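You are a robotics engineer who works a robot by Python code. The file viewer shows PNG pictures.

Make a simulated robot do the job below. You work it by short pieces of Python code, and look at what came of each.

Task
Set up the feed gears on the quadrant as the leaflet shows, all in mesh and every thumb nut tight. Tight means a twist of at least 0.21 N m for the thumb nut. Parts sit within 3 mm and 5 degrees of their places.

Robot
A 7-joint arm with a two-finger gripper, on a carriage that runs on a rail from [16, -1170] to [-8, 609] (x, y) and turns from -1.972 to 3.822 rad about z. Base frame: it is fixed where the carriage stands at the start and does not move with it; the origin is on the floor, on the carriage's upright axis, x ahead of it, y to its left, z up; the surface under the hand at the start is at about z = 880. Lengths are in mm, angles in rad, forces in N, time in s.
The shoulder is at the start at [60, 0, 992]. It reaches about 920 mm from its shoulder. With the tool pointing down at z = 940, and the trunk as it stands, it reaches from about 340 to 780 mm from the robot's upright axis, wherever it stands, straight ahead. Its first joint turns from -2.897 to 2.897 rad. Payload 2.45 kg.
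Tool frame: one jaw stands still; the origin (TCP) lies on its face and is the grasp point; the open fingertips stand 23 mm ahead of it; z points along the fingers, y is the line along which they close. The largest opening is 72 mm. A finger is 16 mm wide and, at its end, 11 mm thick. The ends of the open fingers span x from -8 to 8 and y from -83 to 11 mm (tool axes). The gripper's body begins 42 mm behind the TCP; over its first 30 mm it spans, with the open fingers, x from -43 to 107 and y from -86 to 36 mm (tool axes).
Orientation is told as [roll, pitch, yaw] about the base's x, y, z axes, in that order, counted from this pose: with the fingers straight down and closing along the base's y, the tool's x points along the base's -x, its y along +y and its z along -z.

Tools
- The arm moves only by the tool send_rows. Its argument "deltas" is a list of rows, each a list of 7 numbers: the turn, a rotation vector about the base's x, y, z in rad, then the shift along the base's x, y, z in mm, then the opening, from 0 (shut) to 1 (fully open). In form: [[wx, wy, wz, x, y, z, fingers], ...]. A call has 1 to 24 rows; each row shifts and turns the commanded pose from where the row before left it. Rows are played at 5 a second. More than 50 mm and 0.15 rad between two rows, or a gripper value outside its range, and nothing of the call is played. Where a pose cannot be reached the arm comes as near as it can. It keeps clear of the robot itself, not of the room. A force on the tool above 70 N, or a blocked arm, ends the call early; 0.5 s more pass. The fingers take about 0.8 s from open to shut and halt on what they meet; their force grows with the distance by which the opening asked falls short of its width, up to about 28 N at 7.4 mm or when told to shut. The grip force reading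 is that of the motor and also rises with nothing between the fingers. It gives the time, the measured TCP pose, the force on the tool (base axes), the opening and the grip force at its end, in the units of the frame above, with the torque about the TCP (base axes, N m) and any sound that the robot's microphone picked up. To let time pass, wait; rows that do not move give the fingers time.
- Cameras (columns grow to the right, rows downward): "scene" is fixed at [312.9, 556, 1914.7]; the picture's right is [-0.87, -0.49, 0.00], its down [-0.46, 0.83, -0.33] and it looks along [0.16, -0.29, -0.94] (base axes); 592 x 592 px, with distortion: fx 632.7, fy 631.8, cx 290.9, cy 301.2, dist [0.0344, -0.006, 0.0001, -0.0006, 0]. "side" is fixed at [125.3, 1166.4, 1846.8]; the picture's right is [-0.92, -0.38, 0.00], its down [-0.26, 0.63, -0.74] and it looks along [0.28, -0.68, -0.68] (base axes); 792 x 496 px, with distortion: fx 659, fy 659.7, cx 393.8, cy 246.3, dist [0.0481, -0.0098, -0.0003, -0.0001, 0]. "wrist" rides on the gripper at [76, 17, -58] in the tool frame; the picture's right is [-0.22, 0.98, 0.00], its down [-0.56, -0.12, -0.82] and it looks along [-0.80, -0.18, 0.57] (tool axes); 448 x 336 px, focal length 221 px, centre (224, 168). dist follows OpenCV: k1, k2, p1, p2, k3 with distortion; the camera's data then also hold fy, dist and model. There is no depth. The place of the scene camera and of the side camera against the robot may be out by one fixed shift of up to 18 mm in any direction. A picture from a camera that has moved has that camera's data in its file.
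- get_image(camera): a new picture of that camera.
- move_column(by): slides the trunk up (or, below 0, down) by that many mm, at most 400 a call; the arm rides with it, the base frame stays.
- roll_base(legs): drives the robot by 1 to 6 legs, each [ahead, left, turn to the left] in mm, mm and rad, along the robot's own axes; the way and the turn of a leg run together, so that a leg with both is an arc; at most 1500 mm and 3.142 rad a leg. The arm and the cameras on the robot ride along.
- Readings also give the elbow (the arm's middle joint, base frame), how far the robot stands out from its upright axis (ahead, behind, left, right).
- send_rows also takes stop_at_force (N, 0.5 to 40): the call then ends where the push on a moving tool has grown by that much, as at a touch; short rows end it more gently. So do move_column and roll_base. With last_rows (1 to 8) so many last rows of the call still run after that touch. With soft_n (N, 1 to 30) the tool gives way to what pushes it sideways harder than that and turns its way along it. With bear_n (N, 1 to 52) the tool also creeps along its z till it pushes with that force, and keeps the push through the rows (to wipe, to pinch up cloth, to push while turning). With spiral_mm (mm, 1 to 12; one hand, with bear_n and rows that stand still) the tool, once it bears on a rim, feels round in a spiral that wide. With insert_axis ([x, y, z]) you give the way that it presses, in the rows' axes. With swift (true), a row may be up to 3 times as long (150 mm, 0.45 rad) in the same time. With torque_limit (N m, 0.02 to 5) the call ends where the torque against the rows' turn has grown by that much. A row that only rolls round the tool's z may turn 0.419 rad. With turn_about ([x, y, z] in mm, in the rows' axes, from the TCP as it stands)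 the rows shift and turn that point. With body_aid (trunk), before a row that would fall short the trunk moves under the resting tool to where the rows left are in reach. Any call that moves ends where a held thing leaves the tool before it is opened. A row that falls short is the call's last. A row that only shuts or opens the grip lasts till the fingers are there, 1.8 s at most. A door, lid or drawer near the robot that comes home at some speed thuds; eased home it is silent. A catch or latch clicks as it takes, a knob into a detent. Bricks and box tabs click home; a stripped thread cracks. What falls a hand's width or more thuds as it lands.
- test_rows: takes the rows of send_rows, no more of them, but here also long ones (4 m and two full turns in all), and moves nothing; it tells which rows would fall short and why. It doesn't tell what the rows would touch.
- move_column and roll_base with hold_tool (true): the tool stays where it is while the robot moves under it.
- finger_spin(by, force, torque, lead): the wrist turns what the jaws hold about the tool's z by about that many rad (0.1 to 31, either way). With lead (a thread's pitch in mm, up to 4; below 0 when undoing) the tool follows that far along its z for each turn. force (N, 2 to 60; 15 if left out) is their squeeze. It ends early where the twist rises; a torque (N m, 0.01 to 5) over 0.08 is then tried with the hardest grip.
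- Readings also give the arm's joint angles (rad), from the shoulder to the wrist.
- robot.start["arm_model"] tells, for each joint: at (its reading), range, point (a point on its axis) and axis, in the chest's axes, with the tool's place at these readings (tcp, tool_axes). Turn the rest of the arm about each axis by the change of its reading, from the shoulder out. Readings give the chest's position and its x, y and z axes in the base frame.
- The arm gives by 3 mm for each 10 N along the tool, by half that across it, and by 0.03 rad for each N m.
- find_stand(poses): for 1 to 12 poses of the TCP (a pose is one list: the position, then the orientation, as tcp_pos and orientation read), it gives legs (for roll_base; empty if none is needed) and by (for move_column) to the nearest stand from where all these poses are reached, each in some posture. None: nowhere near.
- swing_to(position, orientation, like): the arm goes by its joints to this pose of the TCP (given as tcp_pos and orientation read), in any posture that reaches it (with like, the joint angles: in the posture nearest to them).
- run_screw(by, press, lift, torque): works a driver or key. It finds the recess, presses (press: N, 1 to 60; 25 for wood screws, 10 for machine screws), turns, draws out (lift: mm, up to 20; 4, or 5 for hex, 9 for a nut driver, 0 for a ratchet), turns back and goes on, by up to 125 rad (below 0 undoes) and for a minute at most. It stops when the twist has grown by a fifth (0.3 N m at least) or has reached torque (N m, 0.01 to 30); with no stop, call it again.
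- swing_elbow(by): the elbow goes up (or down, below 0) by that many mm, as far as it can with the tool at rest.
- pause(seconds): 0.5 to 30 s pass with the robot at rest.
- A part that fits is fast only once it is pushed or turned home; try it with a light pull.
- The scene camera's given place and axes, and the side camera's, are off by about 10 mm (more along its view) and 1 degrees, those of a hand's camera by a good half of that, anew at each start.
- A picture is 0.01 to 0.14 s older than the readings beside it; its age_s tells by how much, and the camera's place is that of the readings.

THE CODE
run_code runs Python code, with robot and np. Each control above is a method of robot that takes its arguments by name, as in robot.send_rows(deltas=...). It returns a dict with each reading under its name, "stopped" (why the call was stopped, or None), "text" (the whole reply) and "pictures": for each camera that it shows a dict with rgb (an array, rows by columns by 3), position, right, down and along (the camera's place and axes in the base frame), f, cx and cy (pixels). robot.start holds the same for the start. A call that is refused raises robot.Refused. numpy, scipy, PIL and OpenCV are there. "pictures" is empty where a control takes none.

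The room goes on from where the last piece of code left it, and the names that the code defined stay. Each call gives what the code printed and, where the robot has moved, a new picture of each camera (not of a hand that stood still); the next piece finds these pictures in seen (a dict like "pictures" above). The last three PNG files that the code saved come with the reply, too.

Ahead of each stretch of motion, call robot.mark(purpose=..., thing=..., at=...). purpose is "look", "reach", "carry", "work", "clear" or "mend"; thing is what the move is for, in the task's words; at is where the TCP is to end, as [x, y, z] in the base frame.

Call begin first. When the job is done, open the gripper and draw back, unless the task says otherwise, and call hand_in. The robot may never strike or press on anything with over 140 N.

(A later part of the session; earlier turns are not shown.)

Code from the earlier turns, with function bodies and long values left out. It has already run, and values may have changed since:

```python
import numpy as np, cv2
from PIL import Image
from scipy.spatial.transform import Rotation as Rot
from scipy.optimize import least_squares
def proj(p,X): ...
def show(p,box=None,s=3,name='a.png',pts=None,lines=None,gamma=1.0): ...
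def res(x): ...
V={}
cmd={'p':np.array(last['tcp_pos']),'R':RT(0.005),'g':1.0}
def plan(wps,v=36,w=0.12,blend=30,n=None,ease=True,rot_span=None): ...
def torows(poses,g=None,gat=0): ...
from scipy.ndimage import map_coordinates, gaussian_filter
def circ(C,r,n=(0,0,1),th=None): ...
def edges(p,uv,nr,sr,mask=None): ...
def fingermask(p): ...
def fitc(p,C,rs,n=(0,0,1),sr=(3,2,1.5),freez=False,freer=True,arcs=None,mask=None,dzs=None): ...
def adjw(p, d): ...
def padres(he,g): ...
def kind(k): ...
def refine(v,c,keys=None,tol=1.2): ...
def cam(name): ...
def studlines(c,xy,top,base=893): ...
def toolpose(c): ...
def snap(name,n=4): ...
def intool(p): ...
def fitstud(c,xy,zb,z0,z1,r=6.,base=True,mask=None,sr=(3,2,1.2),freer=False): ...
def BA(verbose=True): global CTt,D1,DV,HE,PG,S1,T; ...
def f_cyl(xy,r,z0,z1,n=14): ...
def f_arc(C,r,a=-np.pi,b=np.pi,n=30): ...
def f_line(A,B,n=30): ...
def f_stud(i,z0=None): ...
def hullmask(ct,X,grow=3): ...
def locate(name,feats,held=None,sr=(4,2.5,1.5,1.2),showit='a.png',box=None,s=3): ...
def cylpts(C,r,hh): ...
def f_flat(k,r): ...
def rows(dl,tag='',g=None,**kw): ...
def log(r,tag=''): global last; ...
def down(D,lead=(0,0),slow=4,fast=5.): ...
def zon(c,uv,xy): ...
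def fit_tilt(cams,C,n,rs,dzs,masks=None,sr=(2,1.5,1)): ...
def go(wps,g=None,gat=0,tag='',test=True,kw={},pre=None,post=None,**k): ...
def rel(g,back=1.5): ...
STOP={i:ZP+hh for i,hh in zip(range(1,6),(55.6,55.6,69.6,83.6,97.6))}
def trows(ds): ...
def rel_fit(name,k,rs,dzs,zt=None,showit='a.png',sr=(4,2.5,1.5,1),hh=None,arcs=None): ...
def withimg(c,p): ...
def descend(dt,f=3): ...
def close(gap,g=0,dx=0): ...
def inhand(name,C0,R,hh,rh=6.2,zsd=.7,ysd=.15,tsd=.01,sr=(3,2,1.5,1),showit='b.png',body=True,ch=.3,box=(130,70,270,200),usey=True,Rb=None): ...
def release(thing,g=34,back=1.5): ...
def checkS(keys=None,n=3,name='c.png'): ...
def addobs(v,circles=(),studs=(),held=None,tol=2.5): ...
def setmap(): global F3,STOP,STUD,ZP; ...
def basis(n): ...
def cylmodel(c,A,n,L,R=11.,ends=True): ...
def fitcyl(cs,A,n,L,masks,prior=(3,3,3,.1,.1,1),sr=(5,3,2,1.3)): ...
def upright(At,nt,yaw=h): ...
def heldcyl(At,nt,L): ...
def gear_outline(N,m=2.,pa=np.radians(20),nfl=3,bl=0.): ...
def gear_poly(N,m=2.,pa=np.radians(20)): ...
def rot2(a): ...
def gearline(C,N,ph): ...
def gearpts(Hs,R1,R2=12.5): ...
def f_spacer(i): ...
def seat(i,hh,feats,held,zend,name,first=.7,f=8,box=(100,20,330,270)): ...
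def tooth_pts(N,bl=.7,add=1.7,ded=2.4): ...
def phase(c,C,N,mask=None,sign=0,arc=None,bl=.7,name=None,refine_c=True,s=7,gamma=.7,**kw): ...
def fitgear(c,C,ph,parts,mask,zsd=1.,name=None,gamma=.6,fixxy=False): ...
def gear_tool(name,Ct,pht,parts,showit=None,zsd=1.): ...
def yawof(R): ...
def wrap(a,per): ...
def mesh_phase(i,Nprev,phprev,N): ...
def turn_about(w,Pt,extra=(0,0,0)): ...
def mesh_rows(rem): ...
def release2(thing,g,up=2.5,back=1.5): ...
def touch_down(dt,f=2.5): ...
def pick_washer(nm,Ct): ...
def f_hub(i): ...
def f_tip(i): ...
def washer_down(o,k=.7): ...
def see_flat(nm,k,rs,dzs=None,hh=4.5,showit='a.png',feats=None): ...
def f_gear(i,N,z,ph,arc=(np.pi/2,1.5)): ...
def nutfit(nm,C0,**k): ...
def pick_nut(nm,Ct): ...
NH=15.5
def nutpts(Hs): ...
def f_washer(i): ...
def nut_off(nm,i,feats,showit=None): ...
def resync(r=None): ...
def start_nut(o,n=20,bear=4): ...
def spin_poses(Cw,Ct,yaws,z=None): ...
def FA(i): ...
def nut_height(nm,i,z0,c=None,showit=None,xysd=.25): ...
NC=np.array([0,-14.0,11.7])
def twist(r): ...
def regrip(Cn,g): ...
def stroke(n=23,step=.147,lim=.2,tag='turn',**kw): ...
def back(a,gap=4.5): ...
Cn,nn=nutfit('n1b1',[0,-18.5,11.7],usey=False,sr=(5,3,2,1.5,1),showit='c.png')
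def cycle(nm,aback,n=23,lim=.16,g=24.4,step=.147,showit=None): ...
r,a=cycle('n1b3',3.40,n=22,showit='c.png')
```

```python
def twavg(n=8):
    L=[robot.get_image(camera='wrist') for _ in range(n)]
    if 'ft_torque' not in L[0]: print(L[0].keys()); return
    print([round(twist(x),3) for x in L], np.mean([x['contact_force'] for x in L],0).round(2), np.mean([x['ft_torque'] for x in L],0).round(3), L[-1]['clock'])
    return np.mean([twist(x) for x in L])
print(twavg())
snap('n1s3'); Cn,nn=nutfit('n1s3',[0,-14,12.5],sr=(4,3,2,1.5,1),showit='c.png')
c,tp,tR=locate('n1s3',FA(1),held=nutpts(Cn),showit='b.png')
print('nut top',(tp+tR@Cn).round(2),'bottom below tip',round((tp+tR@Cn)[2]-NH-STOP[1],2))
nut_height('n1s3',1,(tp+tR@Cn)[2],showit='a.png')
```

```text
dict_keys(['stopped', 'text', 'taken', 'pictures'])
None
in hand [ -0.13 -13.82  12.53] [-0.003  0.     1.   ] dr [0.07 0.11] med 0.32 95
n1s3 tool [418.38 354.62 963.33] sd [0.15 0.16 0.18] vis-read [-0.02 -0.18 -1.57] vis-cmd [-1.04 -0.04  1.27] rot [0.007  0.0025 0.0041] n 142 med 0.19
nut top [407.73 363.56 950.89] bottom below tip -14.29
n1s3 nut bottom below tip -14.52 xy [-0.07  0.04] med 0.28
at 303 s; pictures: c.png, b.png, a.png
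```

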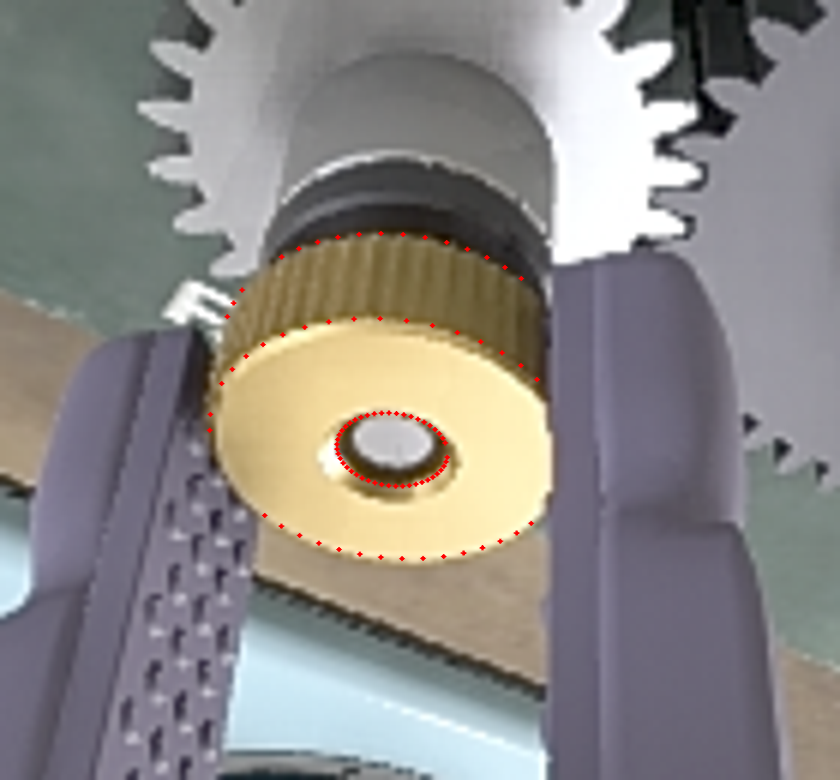

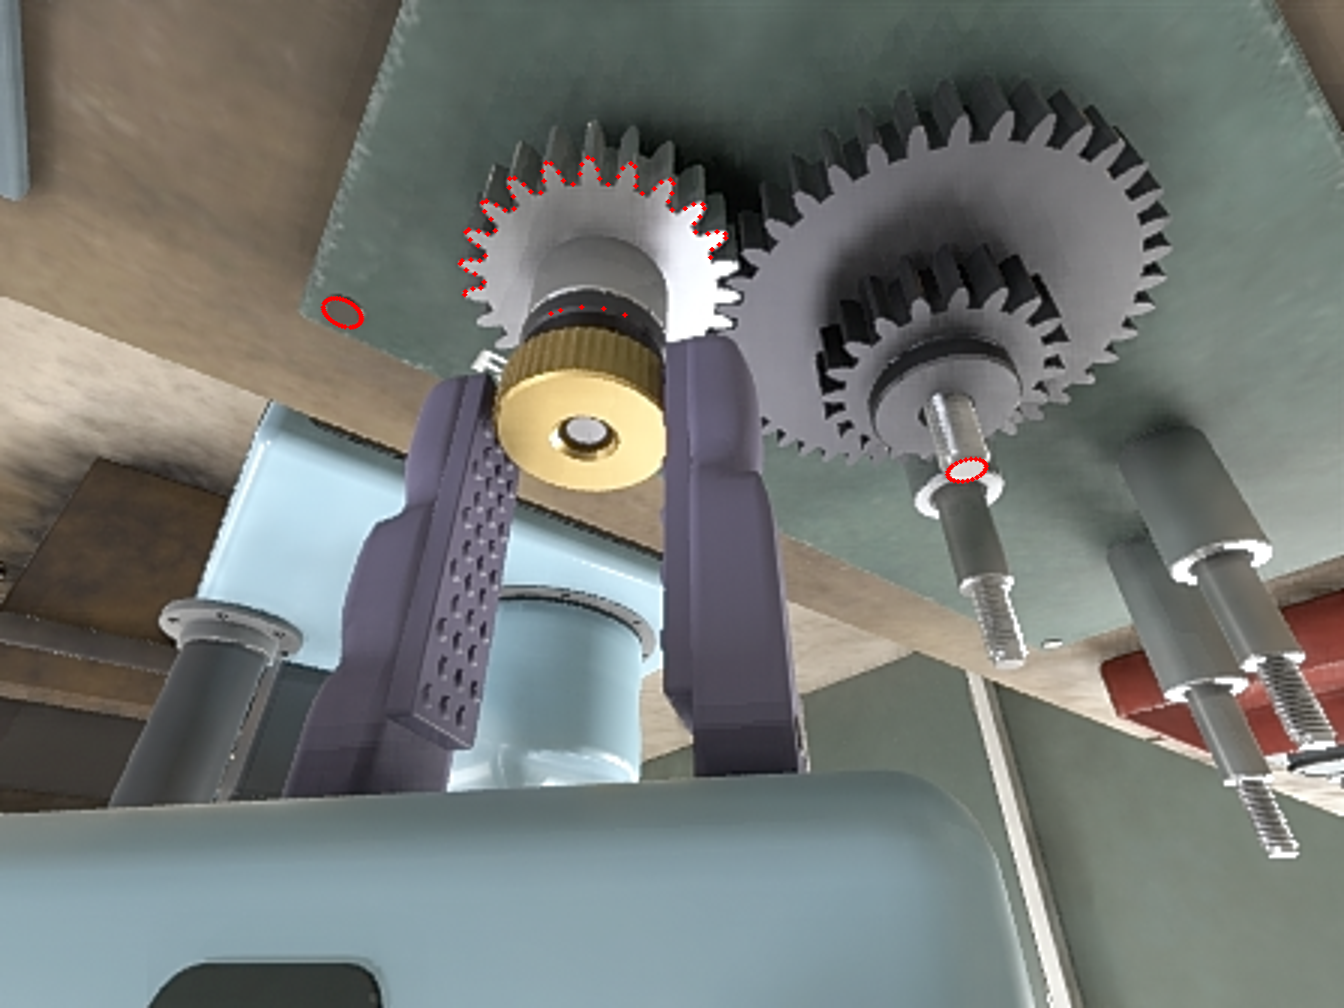

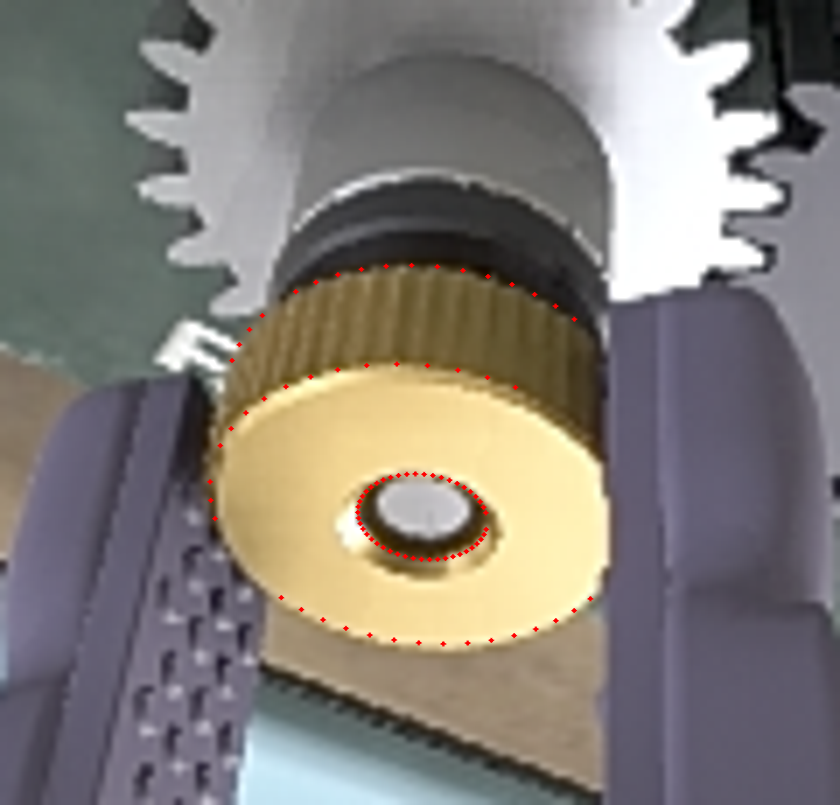

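```python
def cycle(nm,aback,n=23,lim=.16,g=24.4,step=.147,showit=None):
    r=back(aback)
    snap(nm); Cn,nn=nutfit(nm,[0,-18.3,12.2],usey=False,sr=(5,3,2,1.5,1),showit=showit)
    assert abs(Cn[0])<2.5 and -21<Cn[1]<-15.5 and 10<Cn[2]<14.5,Cn
    r=regrip(Cn,g); assert 25.5<r['opening']<29
    print('    twist at grip',round(twist(r),3)); snap(nm+'g')
    r,a=stroke(n=n,step=step,lim=lim); snap(nm+'e')
    ims=[show(V[nm+s],box=(150,95,240,175),s=7,name=None,gamma=.8) for s in('g','e')]; Image.fromarray(np.hstack(ims)).save('b.png')
    return r,a
r,a=cycle('n1b4',3.0,n=20,step=.11,lim=.14)
print(r['text'])
```

```text
back stop: None | tcp [396.1, 376.9, 963.9] ori [-0.003, 0.001, 0.726] F [1.1, -0.2, -0.6] T [-0.03, 0.01, -0.03] open 37.2 g 0.1 t 308.3
    cmd [396.6 377.7 962.1] meas-cmd [-0.5 -0.8  1.8]
in hand [  0.09 -18.    12.98] [-0.002 -0.     1.   ] dr [0.12 0.07] med 0.25 114
grip stop: None | tcp [400.9, 374.0, 963.8] ori [-0.003, 0.001, 0.726] F [-0.7, 1.5, -0.1] T [0.03, 0.03, -0.01] open 27.3 g 11.0 t 309.1
    ['mean force: [-0.74, 1.56, 0.02]']
    cmd [399.2 374.6 961.4] meas-cmd [ 1.7 -0.6  2.4]
    twist at grip -0.017
turn stop: stopped in row 5: the torque grew by the amount asked; the commanded pose is now the measured one | tcp [405.7, 375.7, 963.8] ori [0.001, -0.001, 0.292] F [-0.6, 0.5, -0.5] T [0.02, -0.02, -0.06] open 27.3 g 10.9 t 311.4
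    turned 0.43 twist -0.054 q7 -0.569 elbow [154.3, 365.1, 1351.7] meas-cmd [ 1.3 -1.8  2.5]
clock: 311.4
tcp_pos: [405.7, 375.7, 963.8]
orientation: [0.001, -0.001, 0.292]
contact_force: [-0.6, 0.5, -0.5]
ft_torque: [0.02, -0.02, -0.06]
opening: 27.3
grasp_force: 10.9
joint angles: [-1.211, 0.429, -0.932, 2.152, 0.251, 0.916, -0.569]
elbow: [154.3, 365.1, 1351.7]
joints allow a turn about the tool's z of: [5.411, -3.665]
trunk travel left (down, up): [-474.0, 116.0]
robot x, y, heading: [-3.4, 198.8, 0.004]
stands out: [464.0, 228.0, 622.0, 1580.0]
chest position: [-2.0, 198.7, 990.7]
chest axes: [[1.0, 0.0055, 0.0], [-0.0055, 1.0, 0.0], [0.0, 0.0, 1.0]]
stopped in row 5: the torque grew by the amount asked; the commanded pose is now the measured one
at 311 s; pictures: scene, wrist, side, b.png
```

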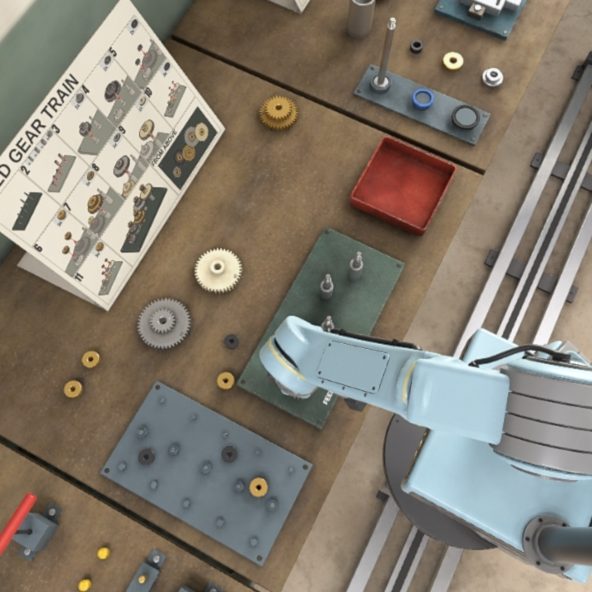

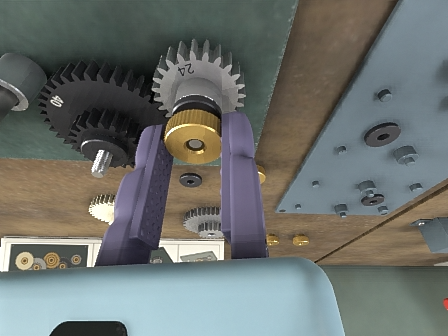

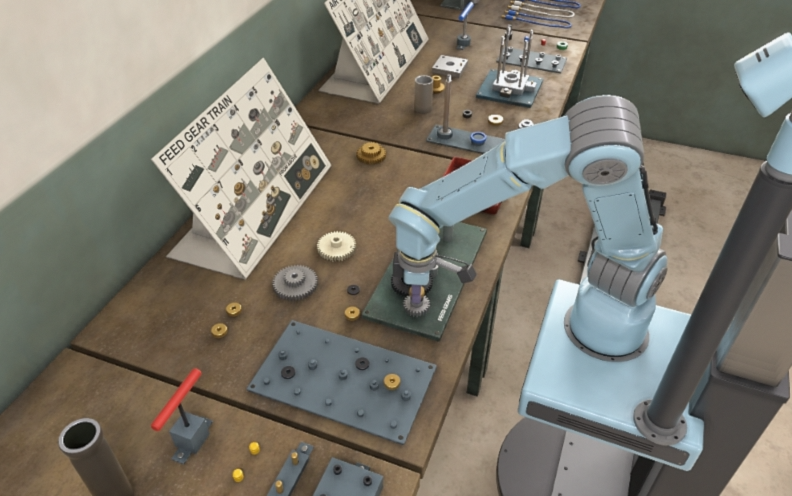

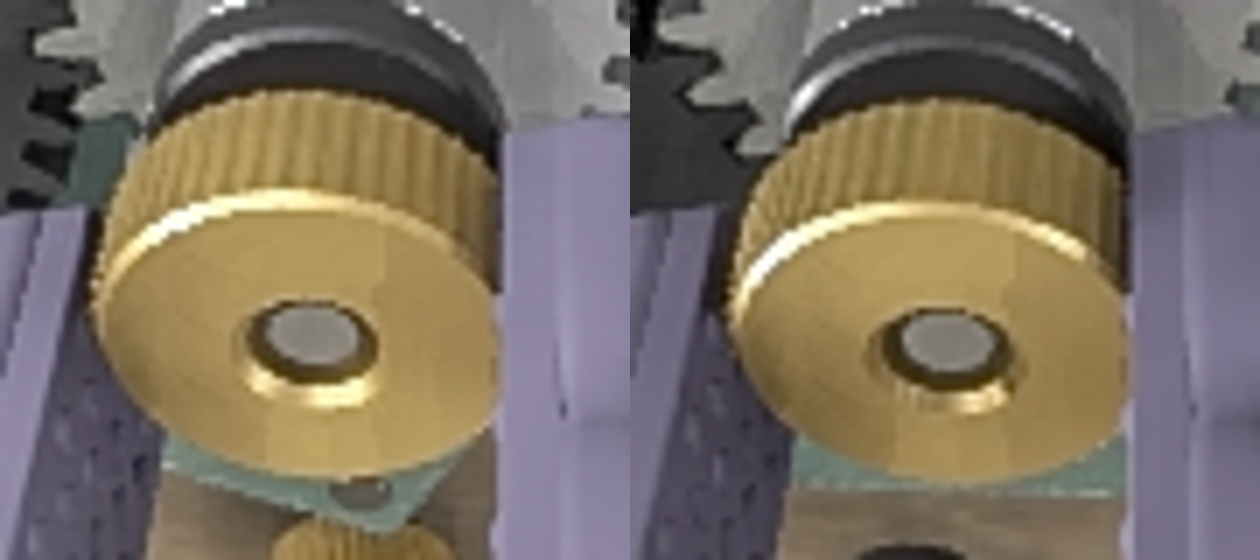

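```python
r=rows([[0]*6+[0]]*2,tag='firm'); print(twist(r))
r,a=stroke(n=8,step=.025,lim=.32)
print(r['text'])
```

```text
firm stop: None | tcp [405.8, 375.5, 963.8] ori [0.001, -0.001, 0.292] F [0.8, -1.4, 0.2] T [0.0, -0.02, -0.01] open 26.9 g 26.5 t 312.1
    ['mean force: [0.21, -0.52, 0.18]']
    cmd [404.4 377.5 961.3] meas-cmd [ 1.4 -2.   2.5]
-0.015061034961699967
turn stop: None | tcp [408.2, 377.2, 964.9] ori [0.002, 0.001, 0.103] F [-2.7, -2.9, -0.9] T [-0.03, -0.03, 0.08] open 26.9 g 26.7 t 314.0
    turned 0.2 twist 0.122 q7 -0.422 elbow [149.2, 373.9, 1346.1] meas-cmd [ 1.1 -0.8  3.6]
clock: 314.0
tcp_pos: [408.2, 377.2, 964.9]
orientation: [0.002, 0.001, 0.103]
contact_force: [-2.7, -2.9, -0.9]
ft_torque: [-0.03, -0.03, 0.08]
opening: 26.9
grasp_force: 26.7
joint angles: [-1.236, 0.456, -0.977, 2.143, 0.284, 0.939, -0.422]
elbow: [149.2, 373.9, 1346.1]
joints allow a turn about the tool's z of: [5.236, -3.84]
trunk travel left (down, up): [-474.0, 116.0]
robot x, y, heading: [-3.3, 198.9, 0.004]
stands out: [468.0, 228.0, 622.0, 1580.0]
chest position: [-2.1, 198.6, 990.8]
chest axes: [[1.0, 0.0055, 0.0001], [-0.0055, 1.0, 0.0001], [-0.0001, -0.0001, 1.0]]
at 314 s; pictures: scene, wrist, side
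```

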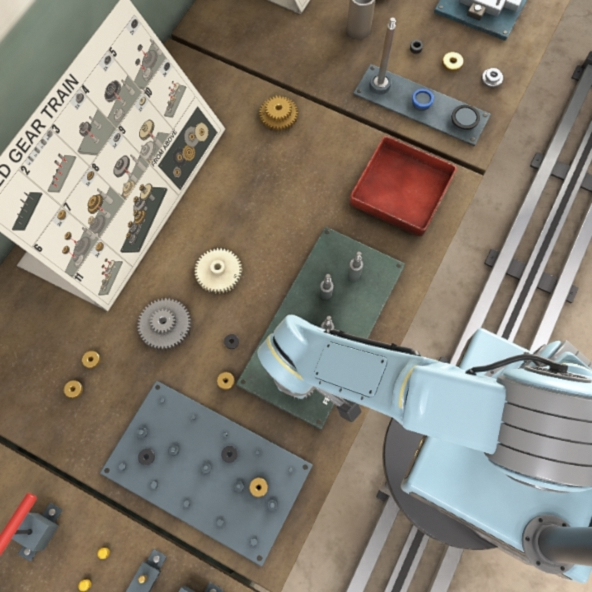

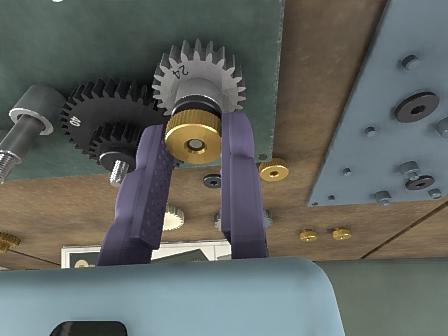

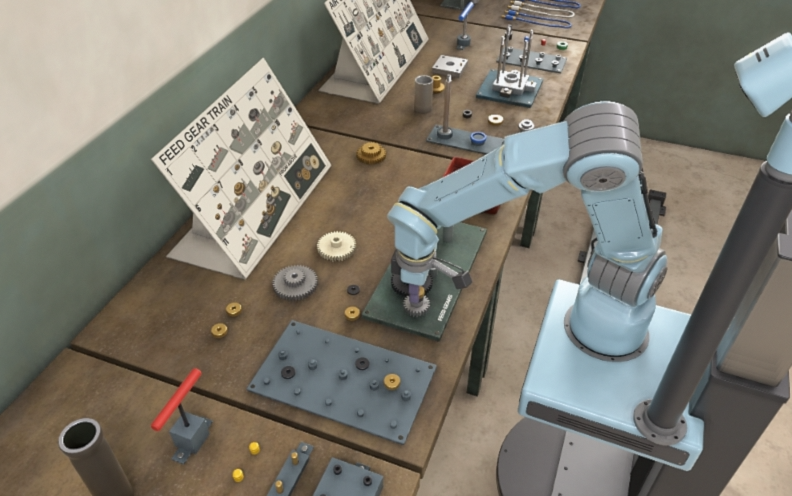

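```python
r,a=stroke(n=10,step=.04,lim=.26)
print(r['text'])
```

```text
turn stop: None | tcp [412.4, 375.9, 963.7] ori [0.002, -0.002, -0.293] F [1.3, -2.1, 3.4] T [-0.05, 0.07, 0.23] open 26.9 g 26.7 t 316.3
    turned 0.4 twist 0.204 q7 -0.154 elbow [147.9, 398.7, 1333.2] meas-cmd [-0.3 -1.5  2.5]
clock: 316.3
tcp_pos: [412.4, 375.9, 963.7]
orientation: [0.002, -0.002, -0.293]
contact_force: [1.3, -2.1, 3.4]
ft_torque: [-0.05, 0.07, 0.23]
opening: 26.9
grasp_force: 26.7
joint angles: [-1.3, 0.524, -1.1, 2.129, 0.363, 1.004, -0.154]
elbow: [147.9, 398.7, 1333.2]
joints allow a turn about the tool's z of: [4.887, -4.363]
trunk travel left (down, up): [-474.0, 116.0]
robot x, y, heading: [-3.3, 198.8, 0.004]
stands out: [477.0, 228.0, 622.0, 1580.0]
chest position: [-1.9, 198.6, 990.3]
chest axes: [[1.0, 0.0055, -0.0001], [-0.0055, 1.0, 0.0001], [0.0001, -0.0001, 1.0]]
at 316 s; pictures: scene, wrist, side
```

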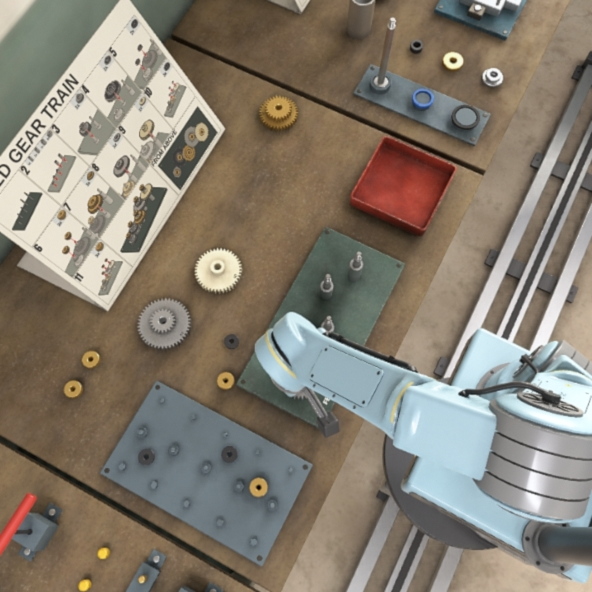

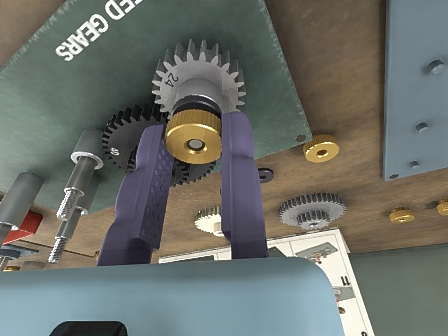

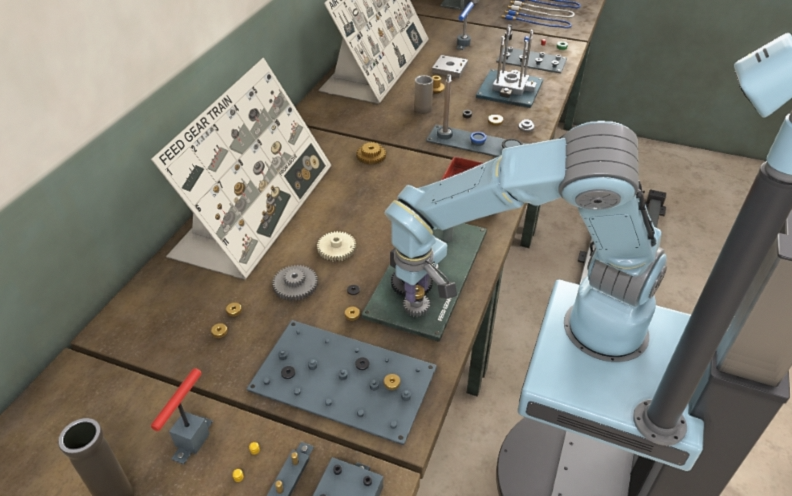

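```python
r,a=stroke(n=8,step=.075,lim=.22)
print(r['text'])
```

```text
turn stop: None | tcp [419.8, 370.3, 964.3] ori [-0.002, -0.003, -0.897] F [-2.7, -2.6, -0.5] T [-0.03, 0.03, 0.27] open 26.9 g 27.6 t 318.2
    turned 0.6 twist 0.265 q7 0.258 elbow [144.9, 438.3, 1307.5] meas-cmd [ 0.3 -2.4  3.2]
clock: 318.2
tcp_pos: [419.8, 370.3, 964.3]
orientation: [-0.002, -0.003, -0.897]
contact_force: [-2.7, -2.6, -0.5]
ft_torque: [-0.03, 0.03, 0.27]
opening: 26.9
grasp_force: 27.6
joint angles: [-1.354, 0.648, -1.258, 2.115, 0.464, 1.127, 0.258]
elbow: [144.9, 438.3, 1307.5]
joints allow a turn about the tool's z of: [4.189, -4.887]
trunk travel left (down, up): [-474.0, 116.0]
robot x, y, heading: [-3.3, 198.8, 0.004]
stands out: [488.0, 228.0, 622.0, 1580.0]
chest position: [-2.2, 198.5, 991.0]
chest axes: [[1.0, 0.0055, 0.0002], [-0.0055, 1.0, 0.0003], [-0.0002, -0.0003, 1.0]]
at 318 s; pictures: scene, wrist, side
```

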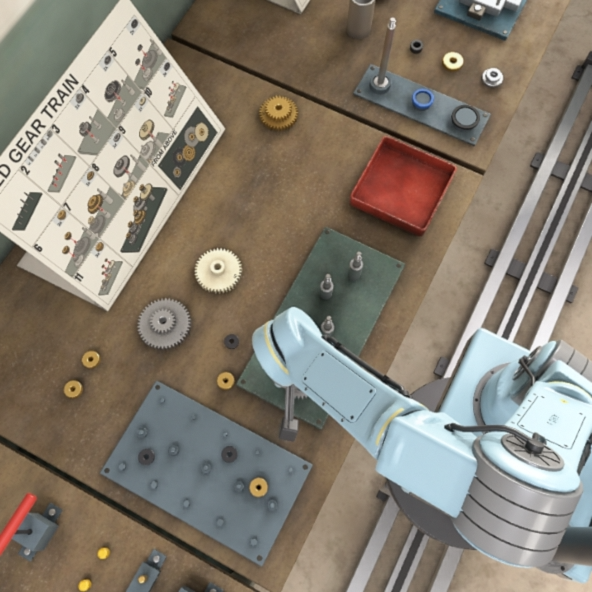

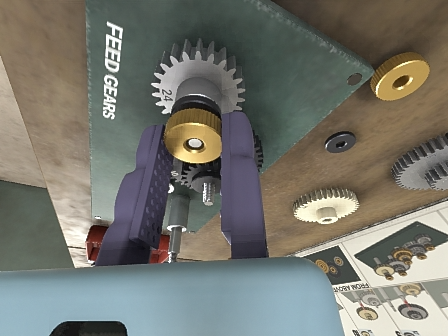

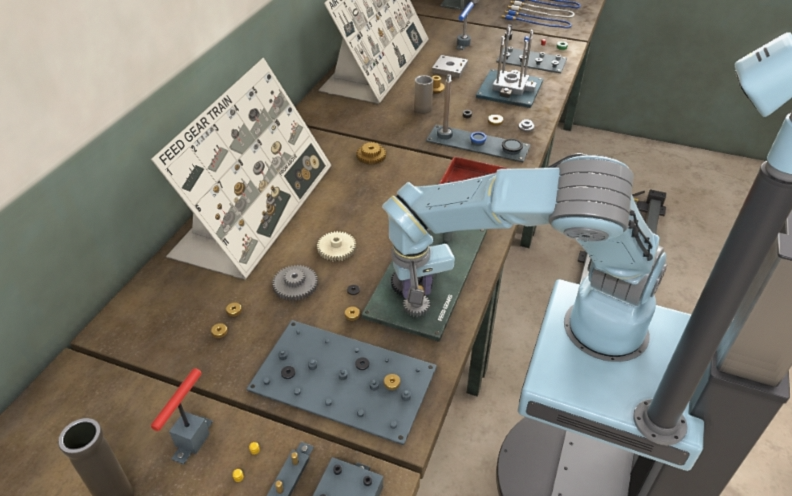

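```python
snap('n1t0')
r,a=stroke(n=8,step=.08,lim=.2)
print(r['text']); snap('n1t1')
ims=[show(V[s],box=(150,95,240,175),s=7,name=None,gamma=.8) for s in('n1t0','n1t1')]; Image.fromarray(np.hstack(ims)).save('b.png')
```

```text
turn stop: None | tcp [423.2, 364.4, 964.6] ori [0.002, -0.006, -1.534] F [-4.7, -2.0, -0.1] T [-0.03, 0.16, 0.27] open 26.9 g 27.3 t 320.1
    turned 0.64 twist 0.245 q7 0.682 elbow [144.1, 476.4, 1271.0] meas-cmd [ 0.8 -0.   3.6]
clock: 320.1
tcp_pos: [423.2, 364.4, 964.6]
orientation: [0.002, -0.006, -1.534]
contact_force: [-4.7, -2.0, -0.1]
ft_torque: [-0.03, 0.16, 0.27]
opening: 26.9
grasp_force: 27.3
joint angles: [-1.389, 0.789, -1.419, 2.119, 0.546, 1.286, 0.682]
elbow: [144.1, 476.4, 1271.0]
joints allow a turn about the tool's z of: [3.665, -5.411]
trunk travel left (down, up): [-474.0, 116.0]
robot x, y, heading: [-3.4, 198.8, 0.004]
stands out: [491.0, 228.0, 622.0, 1580.0]
chest position: [-2.7, 198.2, 991.6]
chest axes: [[1.0, 0.0056, 0.0003], [-0.0056, 1.0, 0.0001], [-0.0003, -0.0001, 1.0]]
at 320 s; pictures: scene, wrist, side, b.png
```

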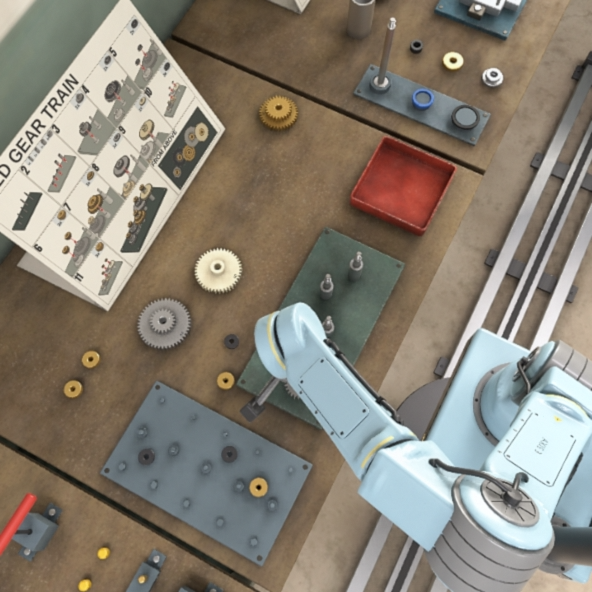

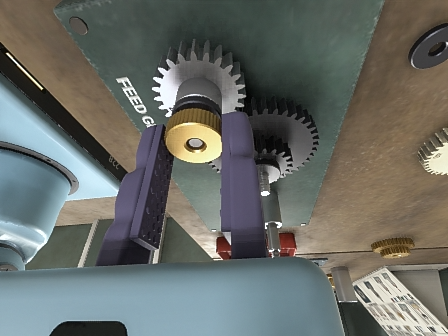

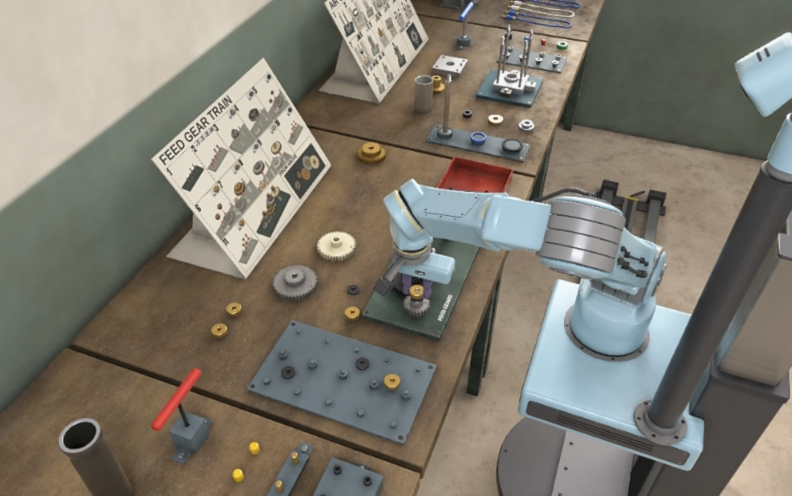

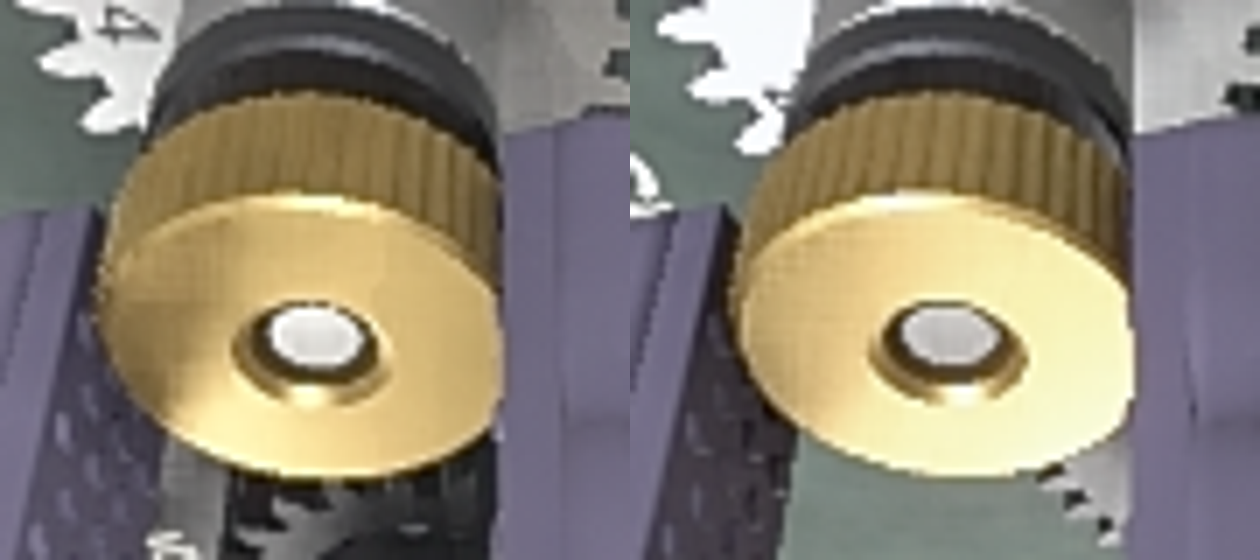

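```python
def knurl(nm,C=None,show_=False):
    p=V[nm];ct=intool(p)
    if C is None: C,_=nutfit(nm,[0,-14,12.8],sr=(3,2,1.5,1),showit=None)
    a0=np.arctan2(ct['position'][1]-C[1],ct['position'][0]-C[0]); th=a0+np.linspace(-1.0,1.0,201)
    L=np.log(p['f32'].mean(2)+5);B=[]
    for dz in np.linspace(2,7.5,12):
        u=proj(ct,np.c_[C[0]+14.1*np.cos(th),C[1]+14.1*np.sin(th),np.full(len(th),C[2]+dz)]);B.append(map_coordinates(L,[u[:,1],u[:,0]],order=3))
    B=np.array(B);s=B.mean(0);s=s-gaussian_filter(s,10);return th,s,B
import matplotlib
ims=[]
for nm in('n1b4g','n1b4e','n1t0','n1t1'):
    th,s,B=knurl(nm);w=np.hanning(len(s));Ns=np.arange(24,70);A=np.array([(s*w*np.exp(-1j*N*th)).sum() for N in Ns]);k=np.argmax(abs(A))
    print(nm,'N',Ns[k],{N:(round(abs(A[N-24]),2),round(np.angle(A[N-24]),2)) for N in(36,40,44,48)})
    b=B-gaussian_filter(B,(0,10));ims.append(cv2.resize(np.clip(128+b*700,0,255).astype(np.uint8),(1005,100)))
Image.fromarray(np.vstack(ims)).save('a.png')
r=robot.pause(seconds=.5);print(r['text'],twist(r))
```

```text
Traceback (most recent call last):
  File "code95", line 10, in <module>
    import matplotlib
ModuleNotFoundError: No module named 'matplotlib'
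at 320 s; pictures: none, as the robot has not moved
```

```python
ims=[]
for nm in('n1b4g','n1b4e','n1t0','n1t1'):
    th,s,B=knurl(nm);w=np.hanning(len(s));Ns=np.arange(24,70);A=np.array([(s*w*np.exp(-1j*N*th)).sum() for N in Ns]);k=np.argmax(abs(A))
    print(nm,'N',Ns[k],{N:(round(abs(A[N-24]),2),round(np.angle(A[N-24]),2)) for N in(36,40,44,48)})
    b=B-gaussian_filter(B,(0,10));ims.append(cv2.resize(np.clip(128+b*700,0,255).astype(np.uint8),(1005,100)))
Image.fromarray(np.vstack(ims)).save('a.png')
r=robot.pause(seconds=.5);print(r['text'],twist(r))
```

```text
in hand [  0.63 -13.88  12.31] [-0.002 -0.     1.   ] dr [0.13 0.14] med 0.21 100
n1b4g N 47 {36: (np.float64(0.24), np.float64(2.57)), 40: (np.float64(0.9), np.float64(-1.22)), 44: (np.float64(2.48), np.float64(0.94)), 48: (np.float64(5.05), np.float64(-0.88))}
in hand [ -0.25 -13.86  12.48] [-0.001 -0.     1.   ] dr [0.12 0.16] med 0.21 99
n1b4e N 46 {36: (np.float64(0.11), np.float64(1.31)), 40: (np.float64(1.16), np.float64(-2.76)), 44: (np.float64(1.96), np.float64(-1.27)), 48: (np.float64(3.03), np.float64(-2.67))}
in hand [  0.64 -13.67  11.94] [ 0.001 -0.     1.   ] dr [ 0.11 -0.09] med 0.19 95
n1t0 N 47 {36: (np.float64(0.37), np.float64(-0.07)), 40: (np.float64(1.29), np.float64(2.46)), 44: (np.float64(1.77), np.float64(-1.24)), 48: (np.float64(3.18), np.float64(2.51))}
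in hand [  0.13 -13.66  12.72] [-0.002 -0.     1.   ] dr [0.04 0.12] med 0.28 98
n1t1 N 47 {36: (np.float64(0.36), np.float64(0.83)), 40: (np.float64(1.21), np.float64(-1.24)), 44: (np.float64(3.49), np.float64(1.48)), 48: (np.float64(6.74), np.float64(-0.86))}
clock: 320.6
tcp_pos: [423.1, 364.2, 964.6]
orientation: [0.001, -0.004, -1.543]
contact_force: [-4.8, -1.5, 0.6]
mean force: [-4.62, -2.14, 0.52]
ft_torque: [-0.02, 0.07, 0.12]
opening: 26.9
grasp_force: 26.9
joint angles: [-1.389, 0.791, -1.422, 2.119, 0.548, 1.288, 0.688]
elbow: [144.5, 480.8, 1272.0]
trunk travel left (down, up): [-474.0, 116.0]
robot x, y, heading: [-3.3, 198.8, 0.004]
stands out: [491.0, 228.0, 622.0, 1580.0]
chest position: [-2.6, 198.2, 991.5]
chest axes: [[1.0, 0.0055, 0.0003], [-0.0055, 1.0, 0.0001], [-0.0003, -0.0001, 1.0]] 0.10111855131324729
at 321 s; pictures: scene, wrist, side, a.png
```

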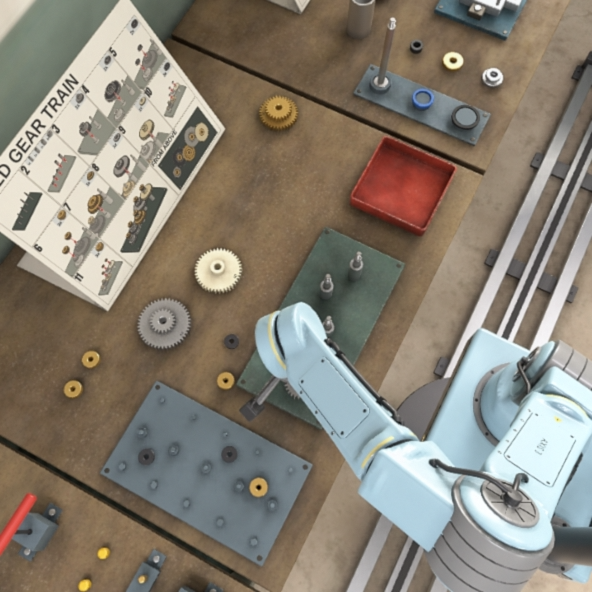

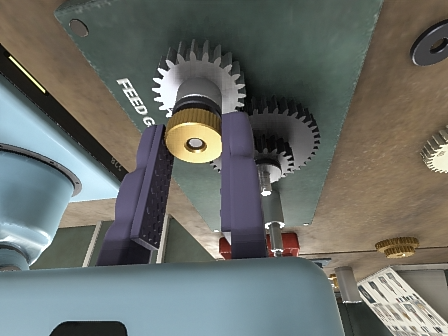

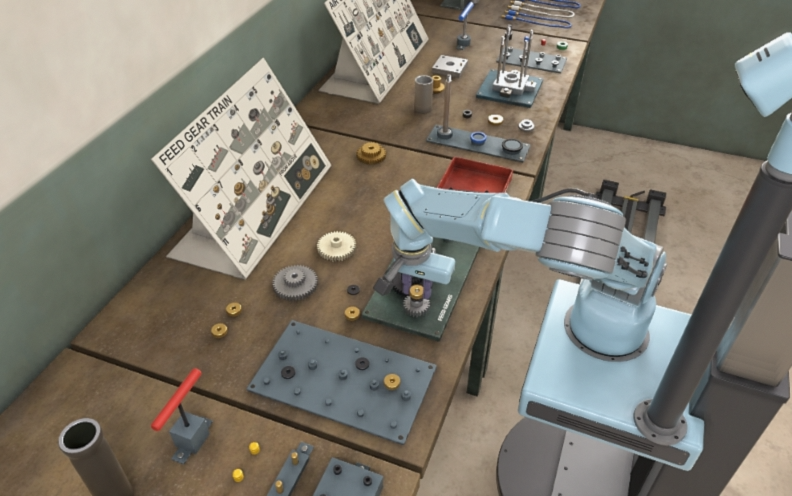

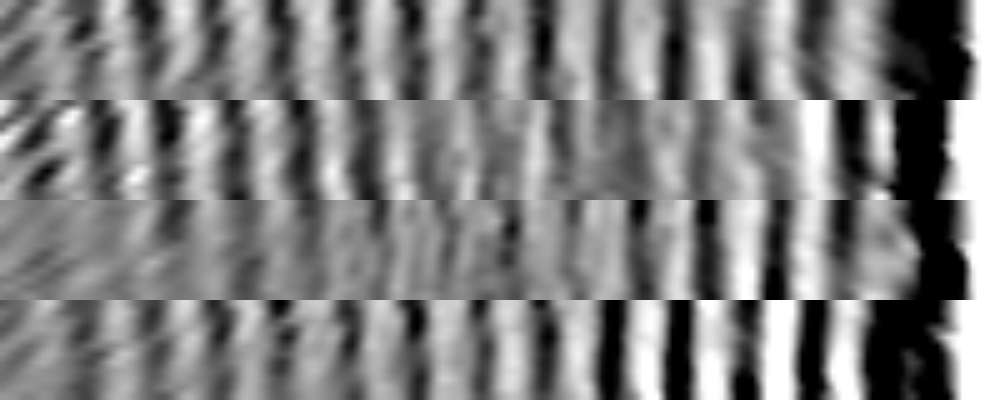

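```python
snap('n1t2',8)
Cx=np.array([0.2,-13.7,12.6])
for nm in('n1t1','n1t2'):
    th,s,B=knurl(nm);w=np.hanning(len(s));A=(s*w*np.exp(-1j*48*th)).sum();print(nm,abs(A).round(2),np.angle(A).round(2))
ims=[]
for nm in('n1s3','n1b4','n1b4g','n1b4e','n1t0','n1t1','n1t2'):
    p=V[nm];ct=intool(p);C,_=nutfit(nm,[0,-18 if nm=='n1b4' else -14,12.8],usey=nm!='n1b4',sr=(3,2,1.5,1),showit=None)
    g=np.linspace(-15,15,300);X,Y=np.meshgrid(g,g);u=proj(ct,np.c_[C[0]-Y.ravel(),C[1]+X.ravel(),np.full(X.size,C[2])])
    L=map_coordinates(np.log(p['f32'][...,2]+5),[u[:,1],u[:,0]],order=3).reshape(X.shape);m=((np.hypot(X,Y)<12.6)&(np.hypot(X,Y)>6.2))*1.
    L=L-gaussian_filter(L*m,14)/(gaussian_filter(m,14)+1e-6);ims.append(np.clip(128+L*m*1500,0,255).astype(np.uint8))
ims.append(ims[0]*0);Image.fromarray(np.vstack([np.hstack(ims[:4]),np.hstack(ims[4:])])).save('a.png')
```

```text
in hand [  0.13 -13.66  12.72] [-0.002 -0.     1.   ] dr [0.04 0.12] med 0.28 98
n1t1 6.74 -0.86
in hand [  0.08 -13.62  12.79] [-0.001 -0.     1.   ] dr [0.06 0.15] med 0.24 101
n1t2 5.22 -0.49
in hand [ -0.19 -13.84  12.6 ] [-0.003  0.     1.   ] dr [0.08 0.11] med 0.3 95
in hand [ -0.11 -18.09  13.21] [-0.002 -0.     1.   ] dr [0.15 0.1 ] med 0.23 114
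in hand [  0.63 -13.88  12.31] [-0.002 -0.     1.   ] dr [0.13 0.14] med 0.21 100
in hand [ -0.25 -13.86  12.48] [-0.001 -0.     1.   ] dr [0.12 0.16] med 0.21 99
in hand [  0.64 -13.67  11.94] [ 0.001 -0.     1.   ] dr [ 0.11 -0.09] med 0.19 95
in hand [  0.13 -13.66  12.72] [-0.002 -0.     1.   ] dr [0.04 0.12] med 0.28 98
in hand [  0.08 -13.62  12.79] [-0.001 -0.     1.   ] dr [0.06 0.15] med 0.24 101
at 321 s; pictures: a.png
```

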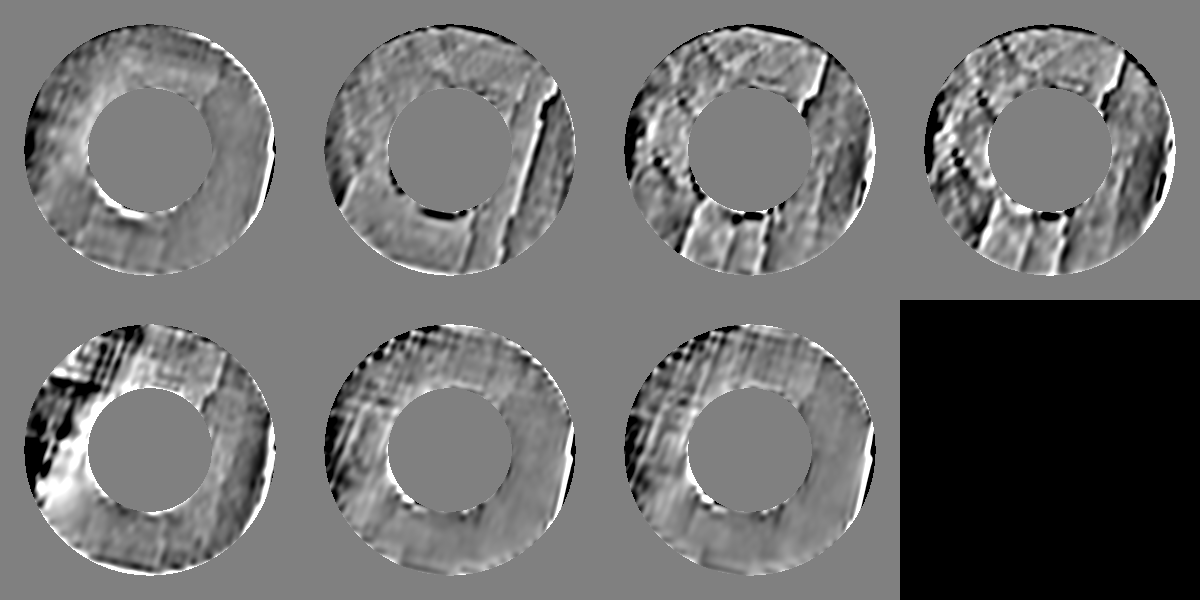

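```python
def stroke(n=23,step=.147,lim=.2,tag='turn',shift=(0,0,0),lead=1.25,**kw):
    R_=[[0,0,-step,0,0,-lead*step/2/np.pi,float(cmd['g'])] for _ in range(n)]; b=cmd['R']@NC; ctr=cmd['p']+b+shift; y0=yawof(cmd['R'])
    for j in range(3): R_[0][3+j]+=float(shift[j])
    r=log(robot.send_rows(deltas=R_,turn_about=b.tolist(),torque_limit=lim,**kw),tag)
    a=step*n
    if r['stopped']: a=(y0-r['orientation'][2]+.3)%(2*np.pi)-.3
    cmd['R']=Rot.from_rotvec([0,0,-a]).as_matrix()@cmd['R']; cmd['p']=ctr+[0,0,-lead*a/2/np.pi]-cmd['R']@NC
    print('    turned',round(a,2),'twist',round(twist(r),3),'q7',r['joint angles'][6],'elbow',r['elbow'],'meas-cmd',(np.array(r['tcp_pos'])-cmd['p']).round(1)); return r,a
r,a=stroke(n=4,step=.1,lim=.38,shift=(-1.1,-.4,0),lead=0)
snap('n1t3',8)
th,s,B=knurl('n1t3');w=np.hanning(len(s));A=(s*w*np.exp(-1j*48*th)).sum();print(abs(A).round(2),np.angle(A).round(2))
ims=[]
for nm in('n1t0','n1t1','n1t2','n1t3'):
    th,s,B=knurl(nm);b=B-gaussian_filter(B,(0,10));ims.append(cv2.resize(np.clip(128+b*700,0,255).astype(np.uint8),(1005,100)))
Image.fromarray(np.vstack(ims)).save('a.png')
```

```text
turn stop: None | tcp [421.7, 356.4, 964.5] ori [-0.003, -0.003, -1.938] F [-1.6, 0.3, -0.2] T [0.01, 0.08, 0.24] open 27.1 g 27.9 t 321.8
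    turned 0.4 twist 0.236 q7 0.96 elbow [149.0, 498.8, 1250.6] meas-cmd [ 1.4 -2.1  3.5]
in hand [  0.63 -13.73  12.55] [-0.001 -0.     1.   ] dr [ 0.1  -0.18] med 0.17 102
7.12 2.49
in hand [  0.64 -13.67  11.94] [ 0.001 -0.     1.   ] dr [ 0.11 -0.09] med 0.19 95
in hand [  0.13 -13.66  12.72] [-0.002 -0.     1.   ] dr [0.04 0.12] med 0.28 98
in hand [  0.08 -13.62  12.79] [-0.001 -0.     1.   ] dr [0.06 0.15] med 0.24 101
in hand [  0.63 -13.73  12.55] [-0.001 -0.     1.   ] dr [ 0.1  -0.18] med 0.17 102
at 322 s; pictures: scene, wrist, side, a.png
```

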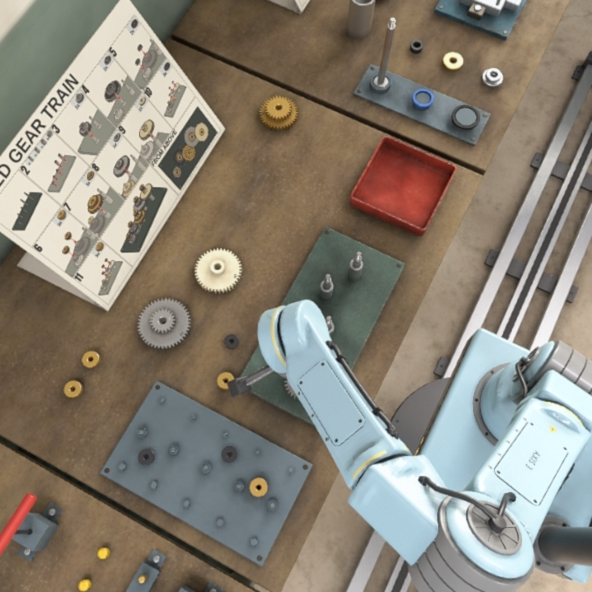

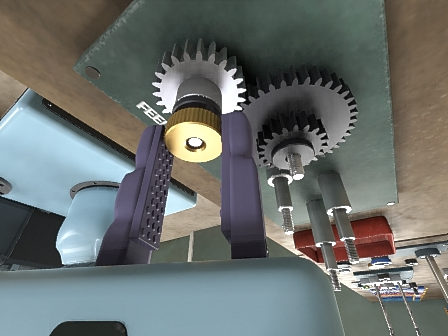

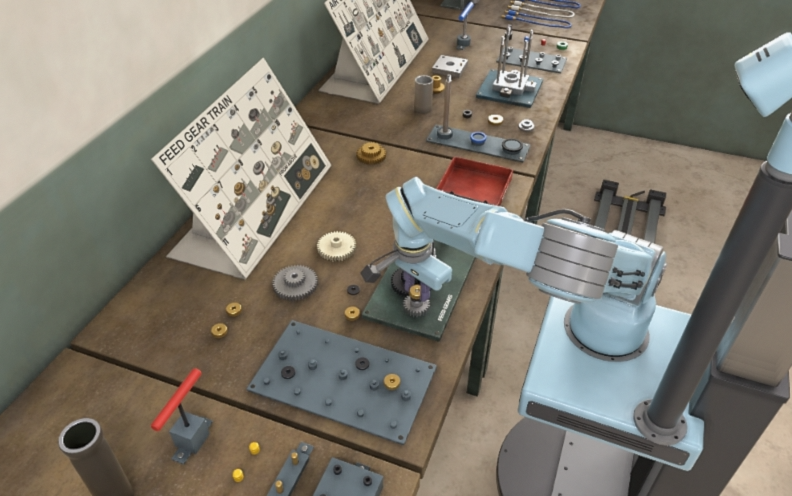

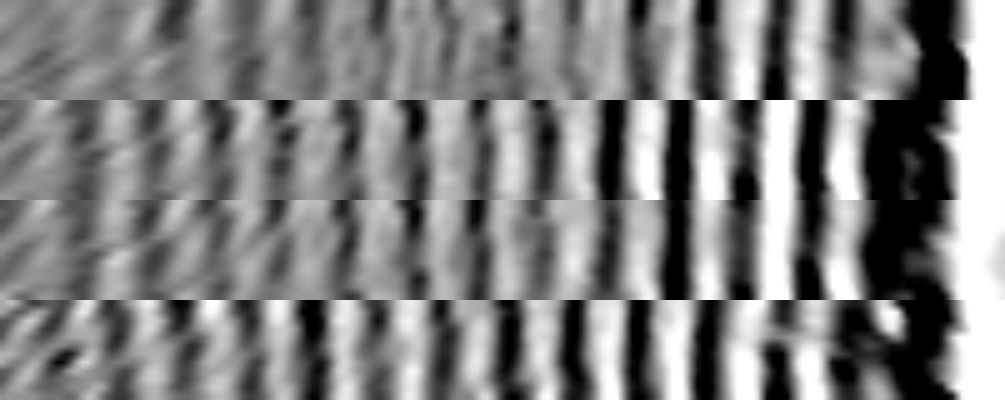

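```python
def tipdepth(nm,d0=1.2,opened=False,showit=False):
    import io,contextlib
    with contextlib.redirect_stdout(io.StringIO()): C,n=nutfit(nm,[0,-18.3 if opened else -14,12.6],usey=not opened,sr=(4,3,2,1.5,1),showit=None)
    p=V[nm];ct=intool(p);x=np.array([d0,3.05]);th=np.linspace(0,2*np.pi,40,endpoint=False)
    def model(x):
        U=proj(ct,circ(C+[0,0,x[0]],x[1],th=th));N=proj(ct,circ(C+[0,0,x[0]],x[1],th=th+.01))-U;N=np.c_[N[:,1],-N[:,0]];return U,N/np.linalg.norm(N,axis=1)[:,None]
    for s_ in(1.5,1,1):
        U,N=model(x);e,ok,_=edges(ct,U,N,s_,np.zeros(p['rgb'].shape[:2],bool))
        x=least_squares(lambda x:np.r_[((model(x)[0]-e)*N).sum(1)[ok]/.3,(x[1]-3.05)/.2],x,loss='cauchy').x
    u=proj(ct,C)[0].round();U,N=model(x)
    return x,show(ct,box=(u[0]-18,u[1]-15,u[0]+18,u[1]+15),s=9,pts=U[ok],name=None)
ims=[]
for nm in('n1b2','n1b3','n1s3','n1b4','n1b4g','n1b4e','n1t0','n1t1','n1t2','n1t3'):
    x,im=tipdepth(nm,{'n1b2':2.6,'n1b3':2.}.get(nm,1.3),opened=nm in('n1b2','n1b3','n1b4'));print(nm,x.round(2));ims.append(im)
Image.fromarray(np.vstack([np.hstack(ims[:5]),np.hstack(ims[5:])])).save('a.png')
```

```text
n1b2 [2.56 2.74]
n1b3 [2.13 2.92]
n1s3 [1.64 3.12]
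n1b4 [1.71 3.04]
n1b4g [1.47 2.99]
n1b4e [1.59 3.13]
n1t0 [1.56 3.  ]
n1t1 [1.36 3.05]
n1t2 [1.29 3.  ]
n1t3 [1.5  3.08]
at 322 s; pictures: a.png
```

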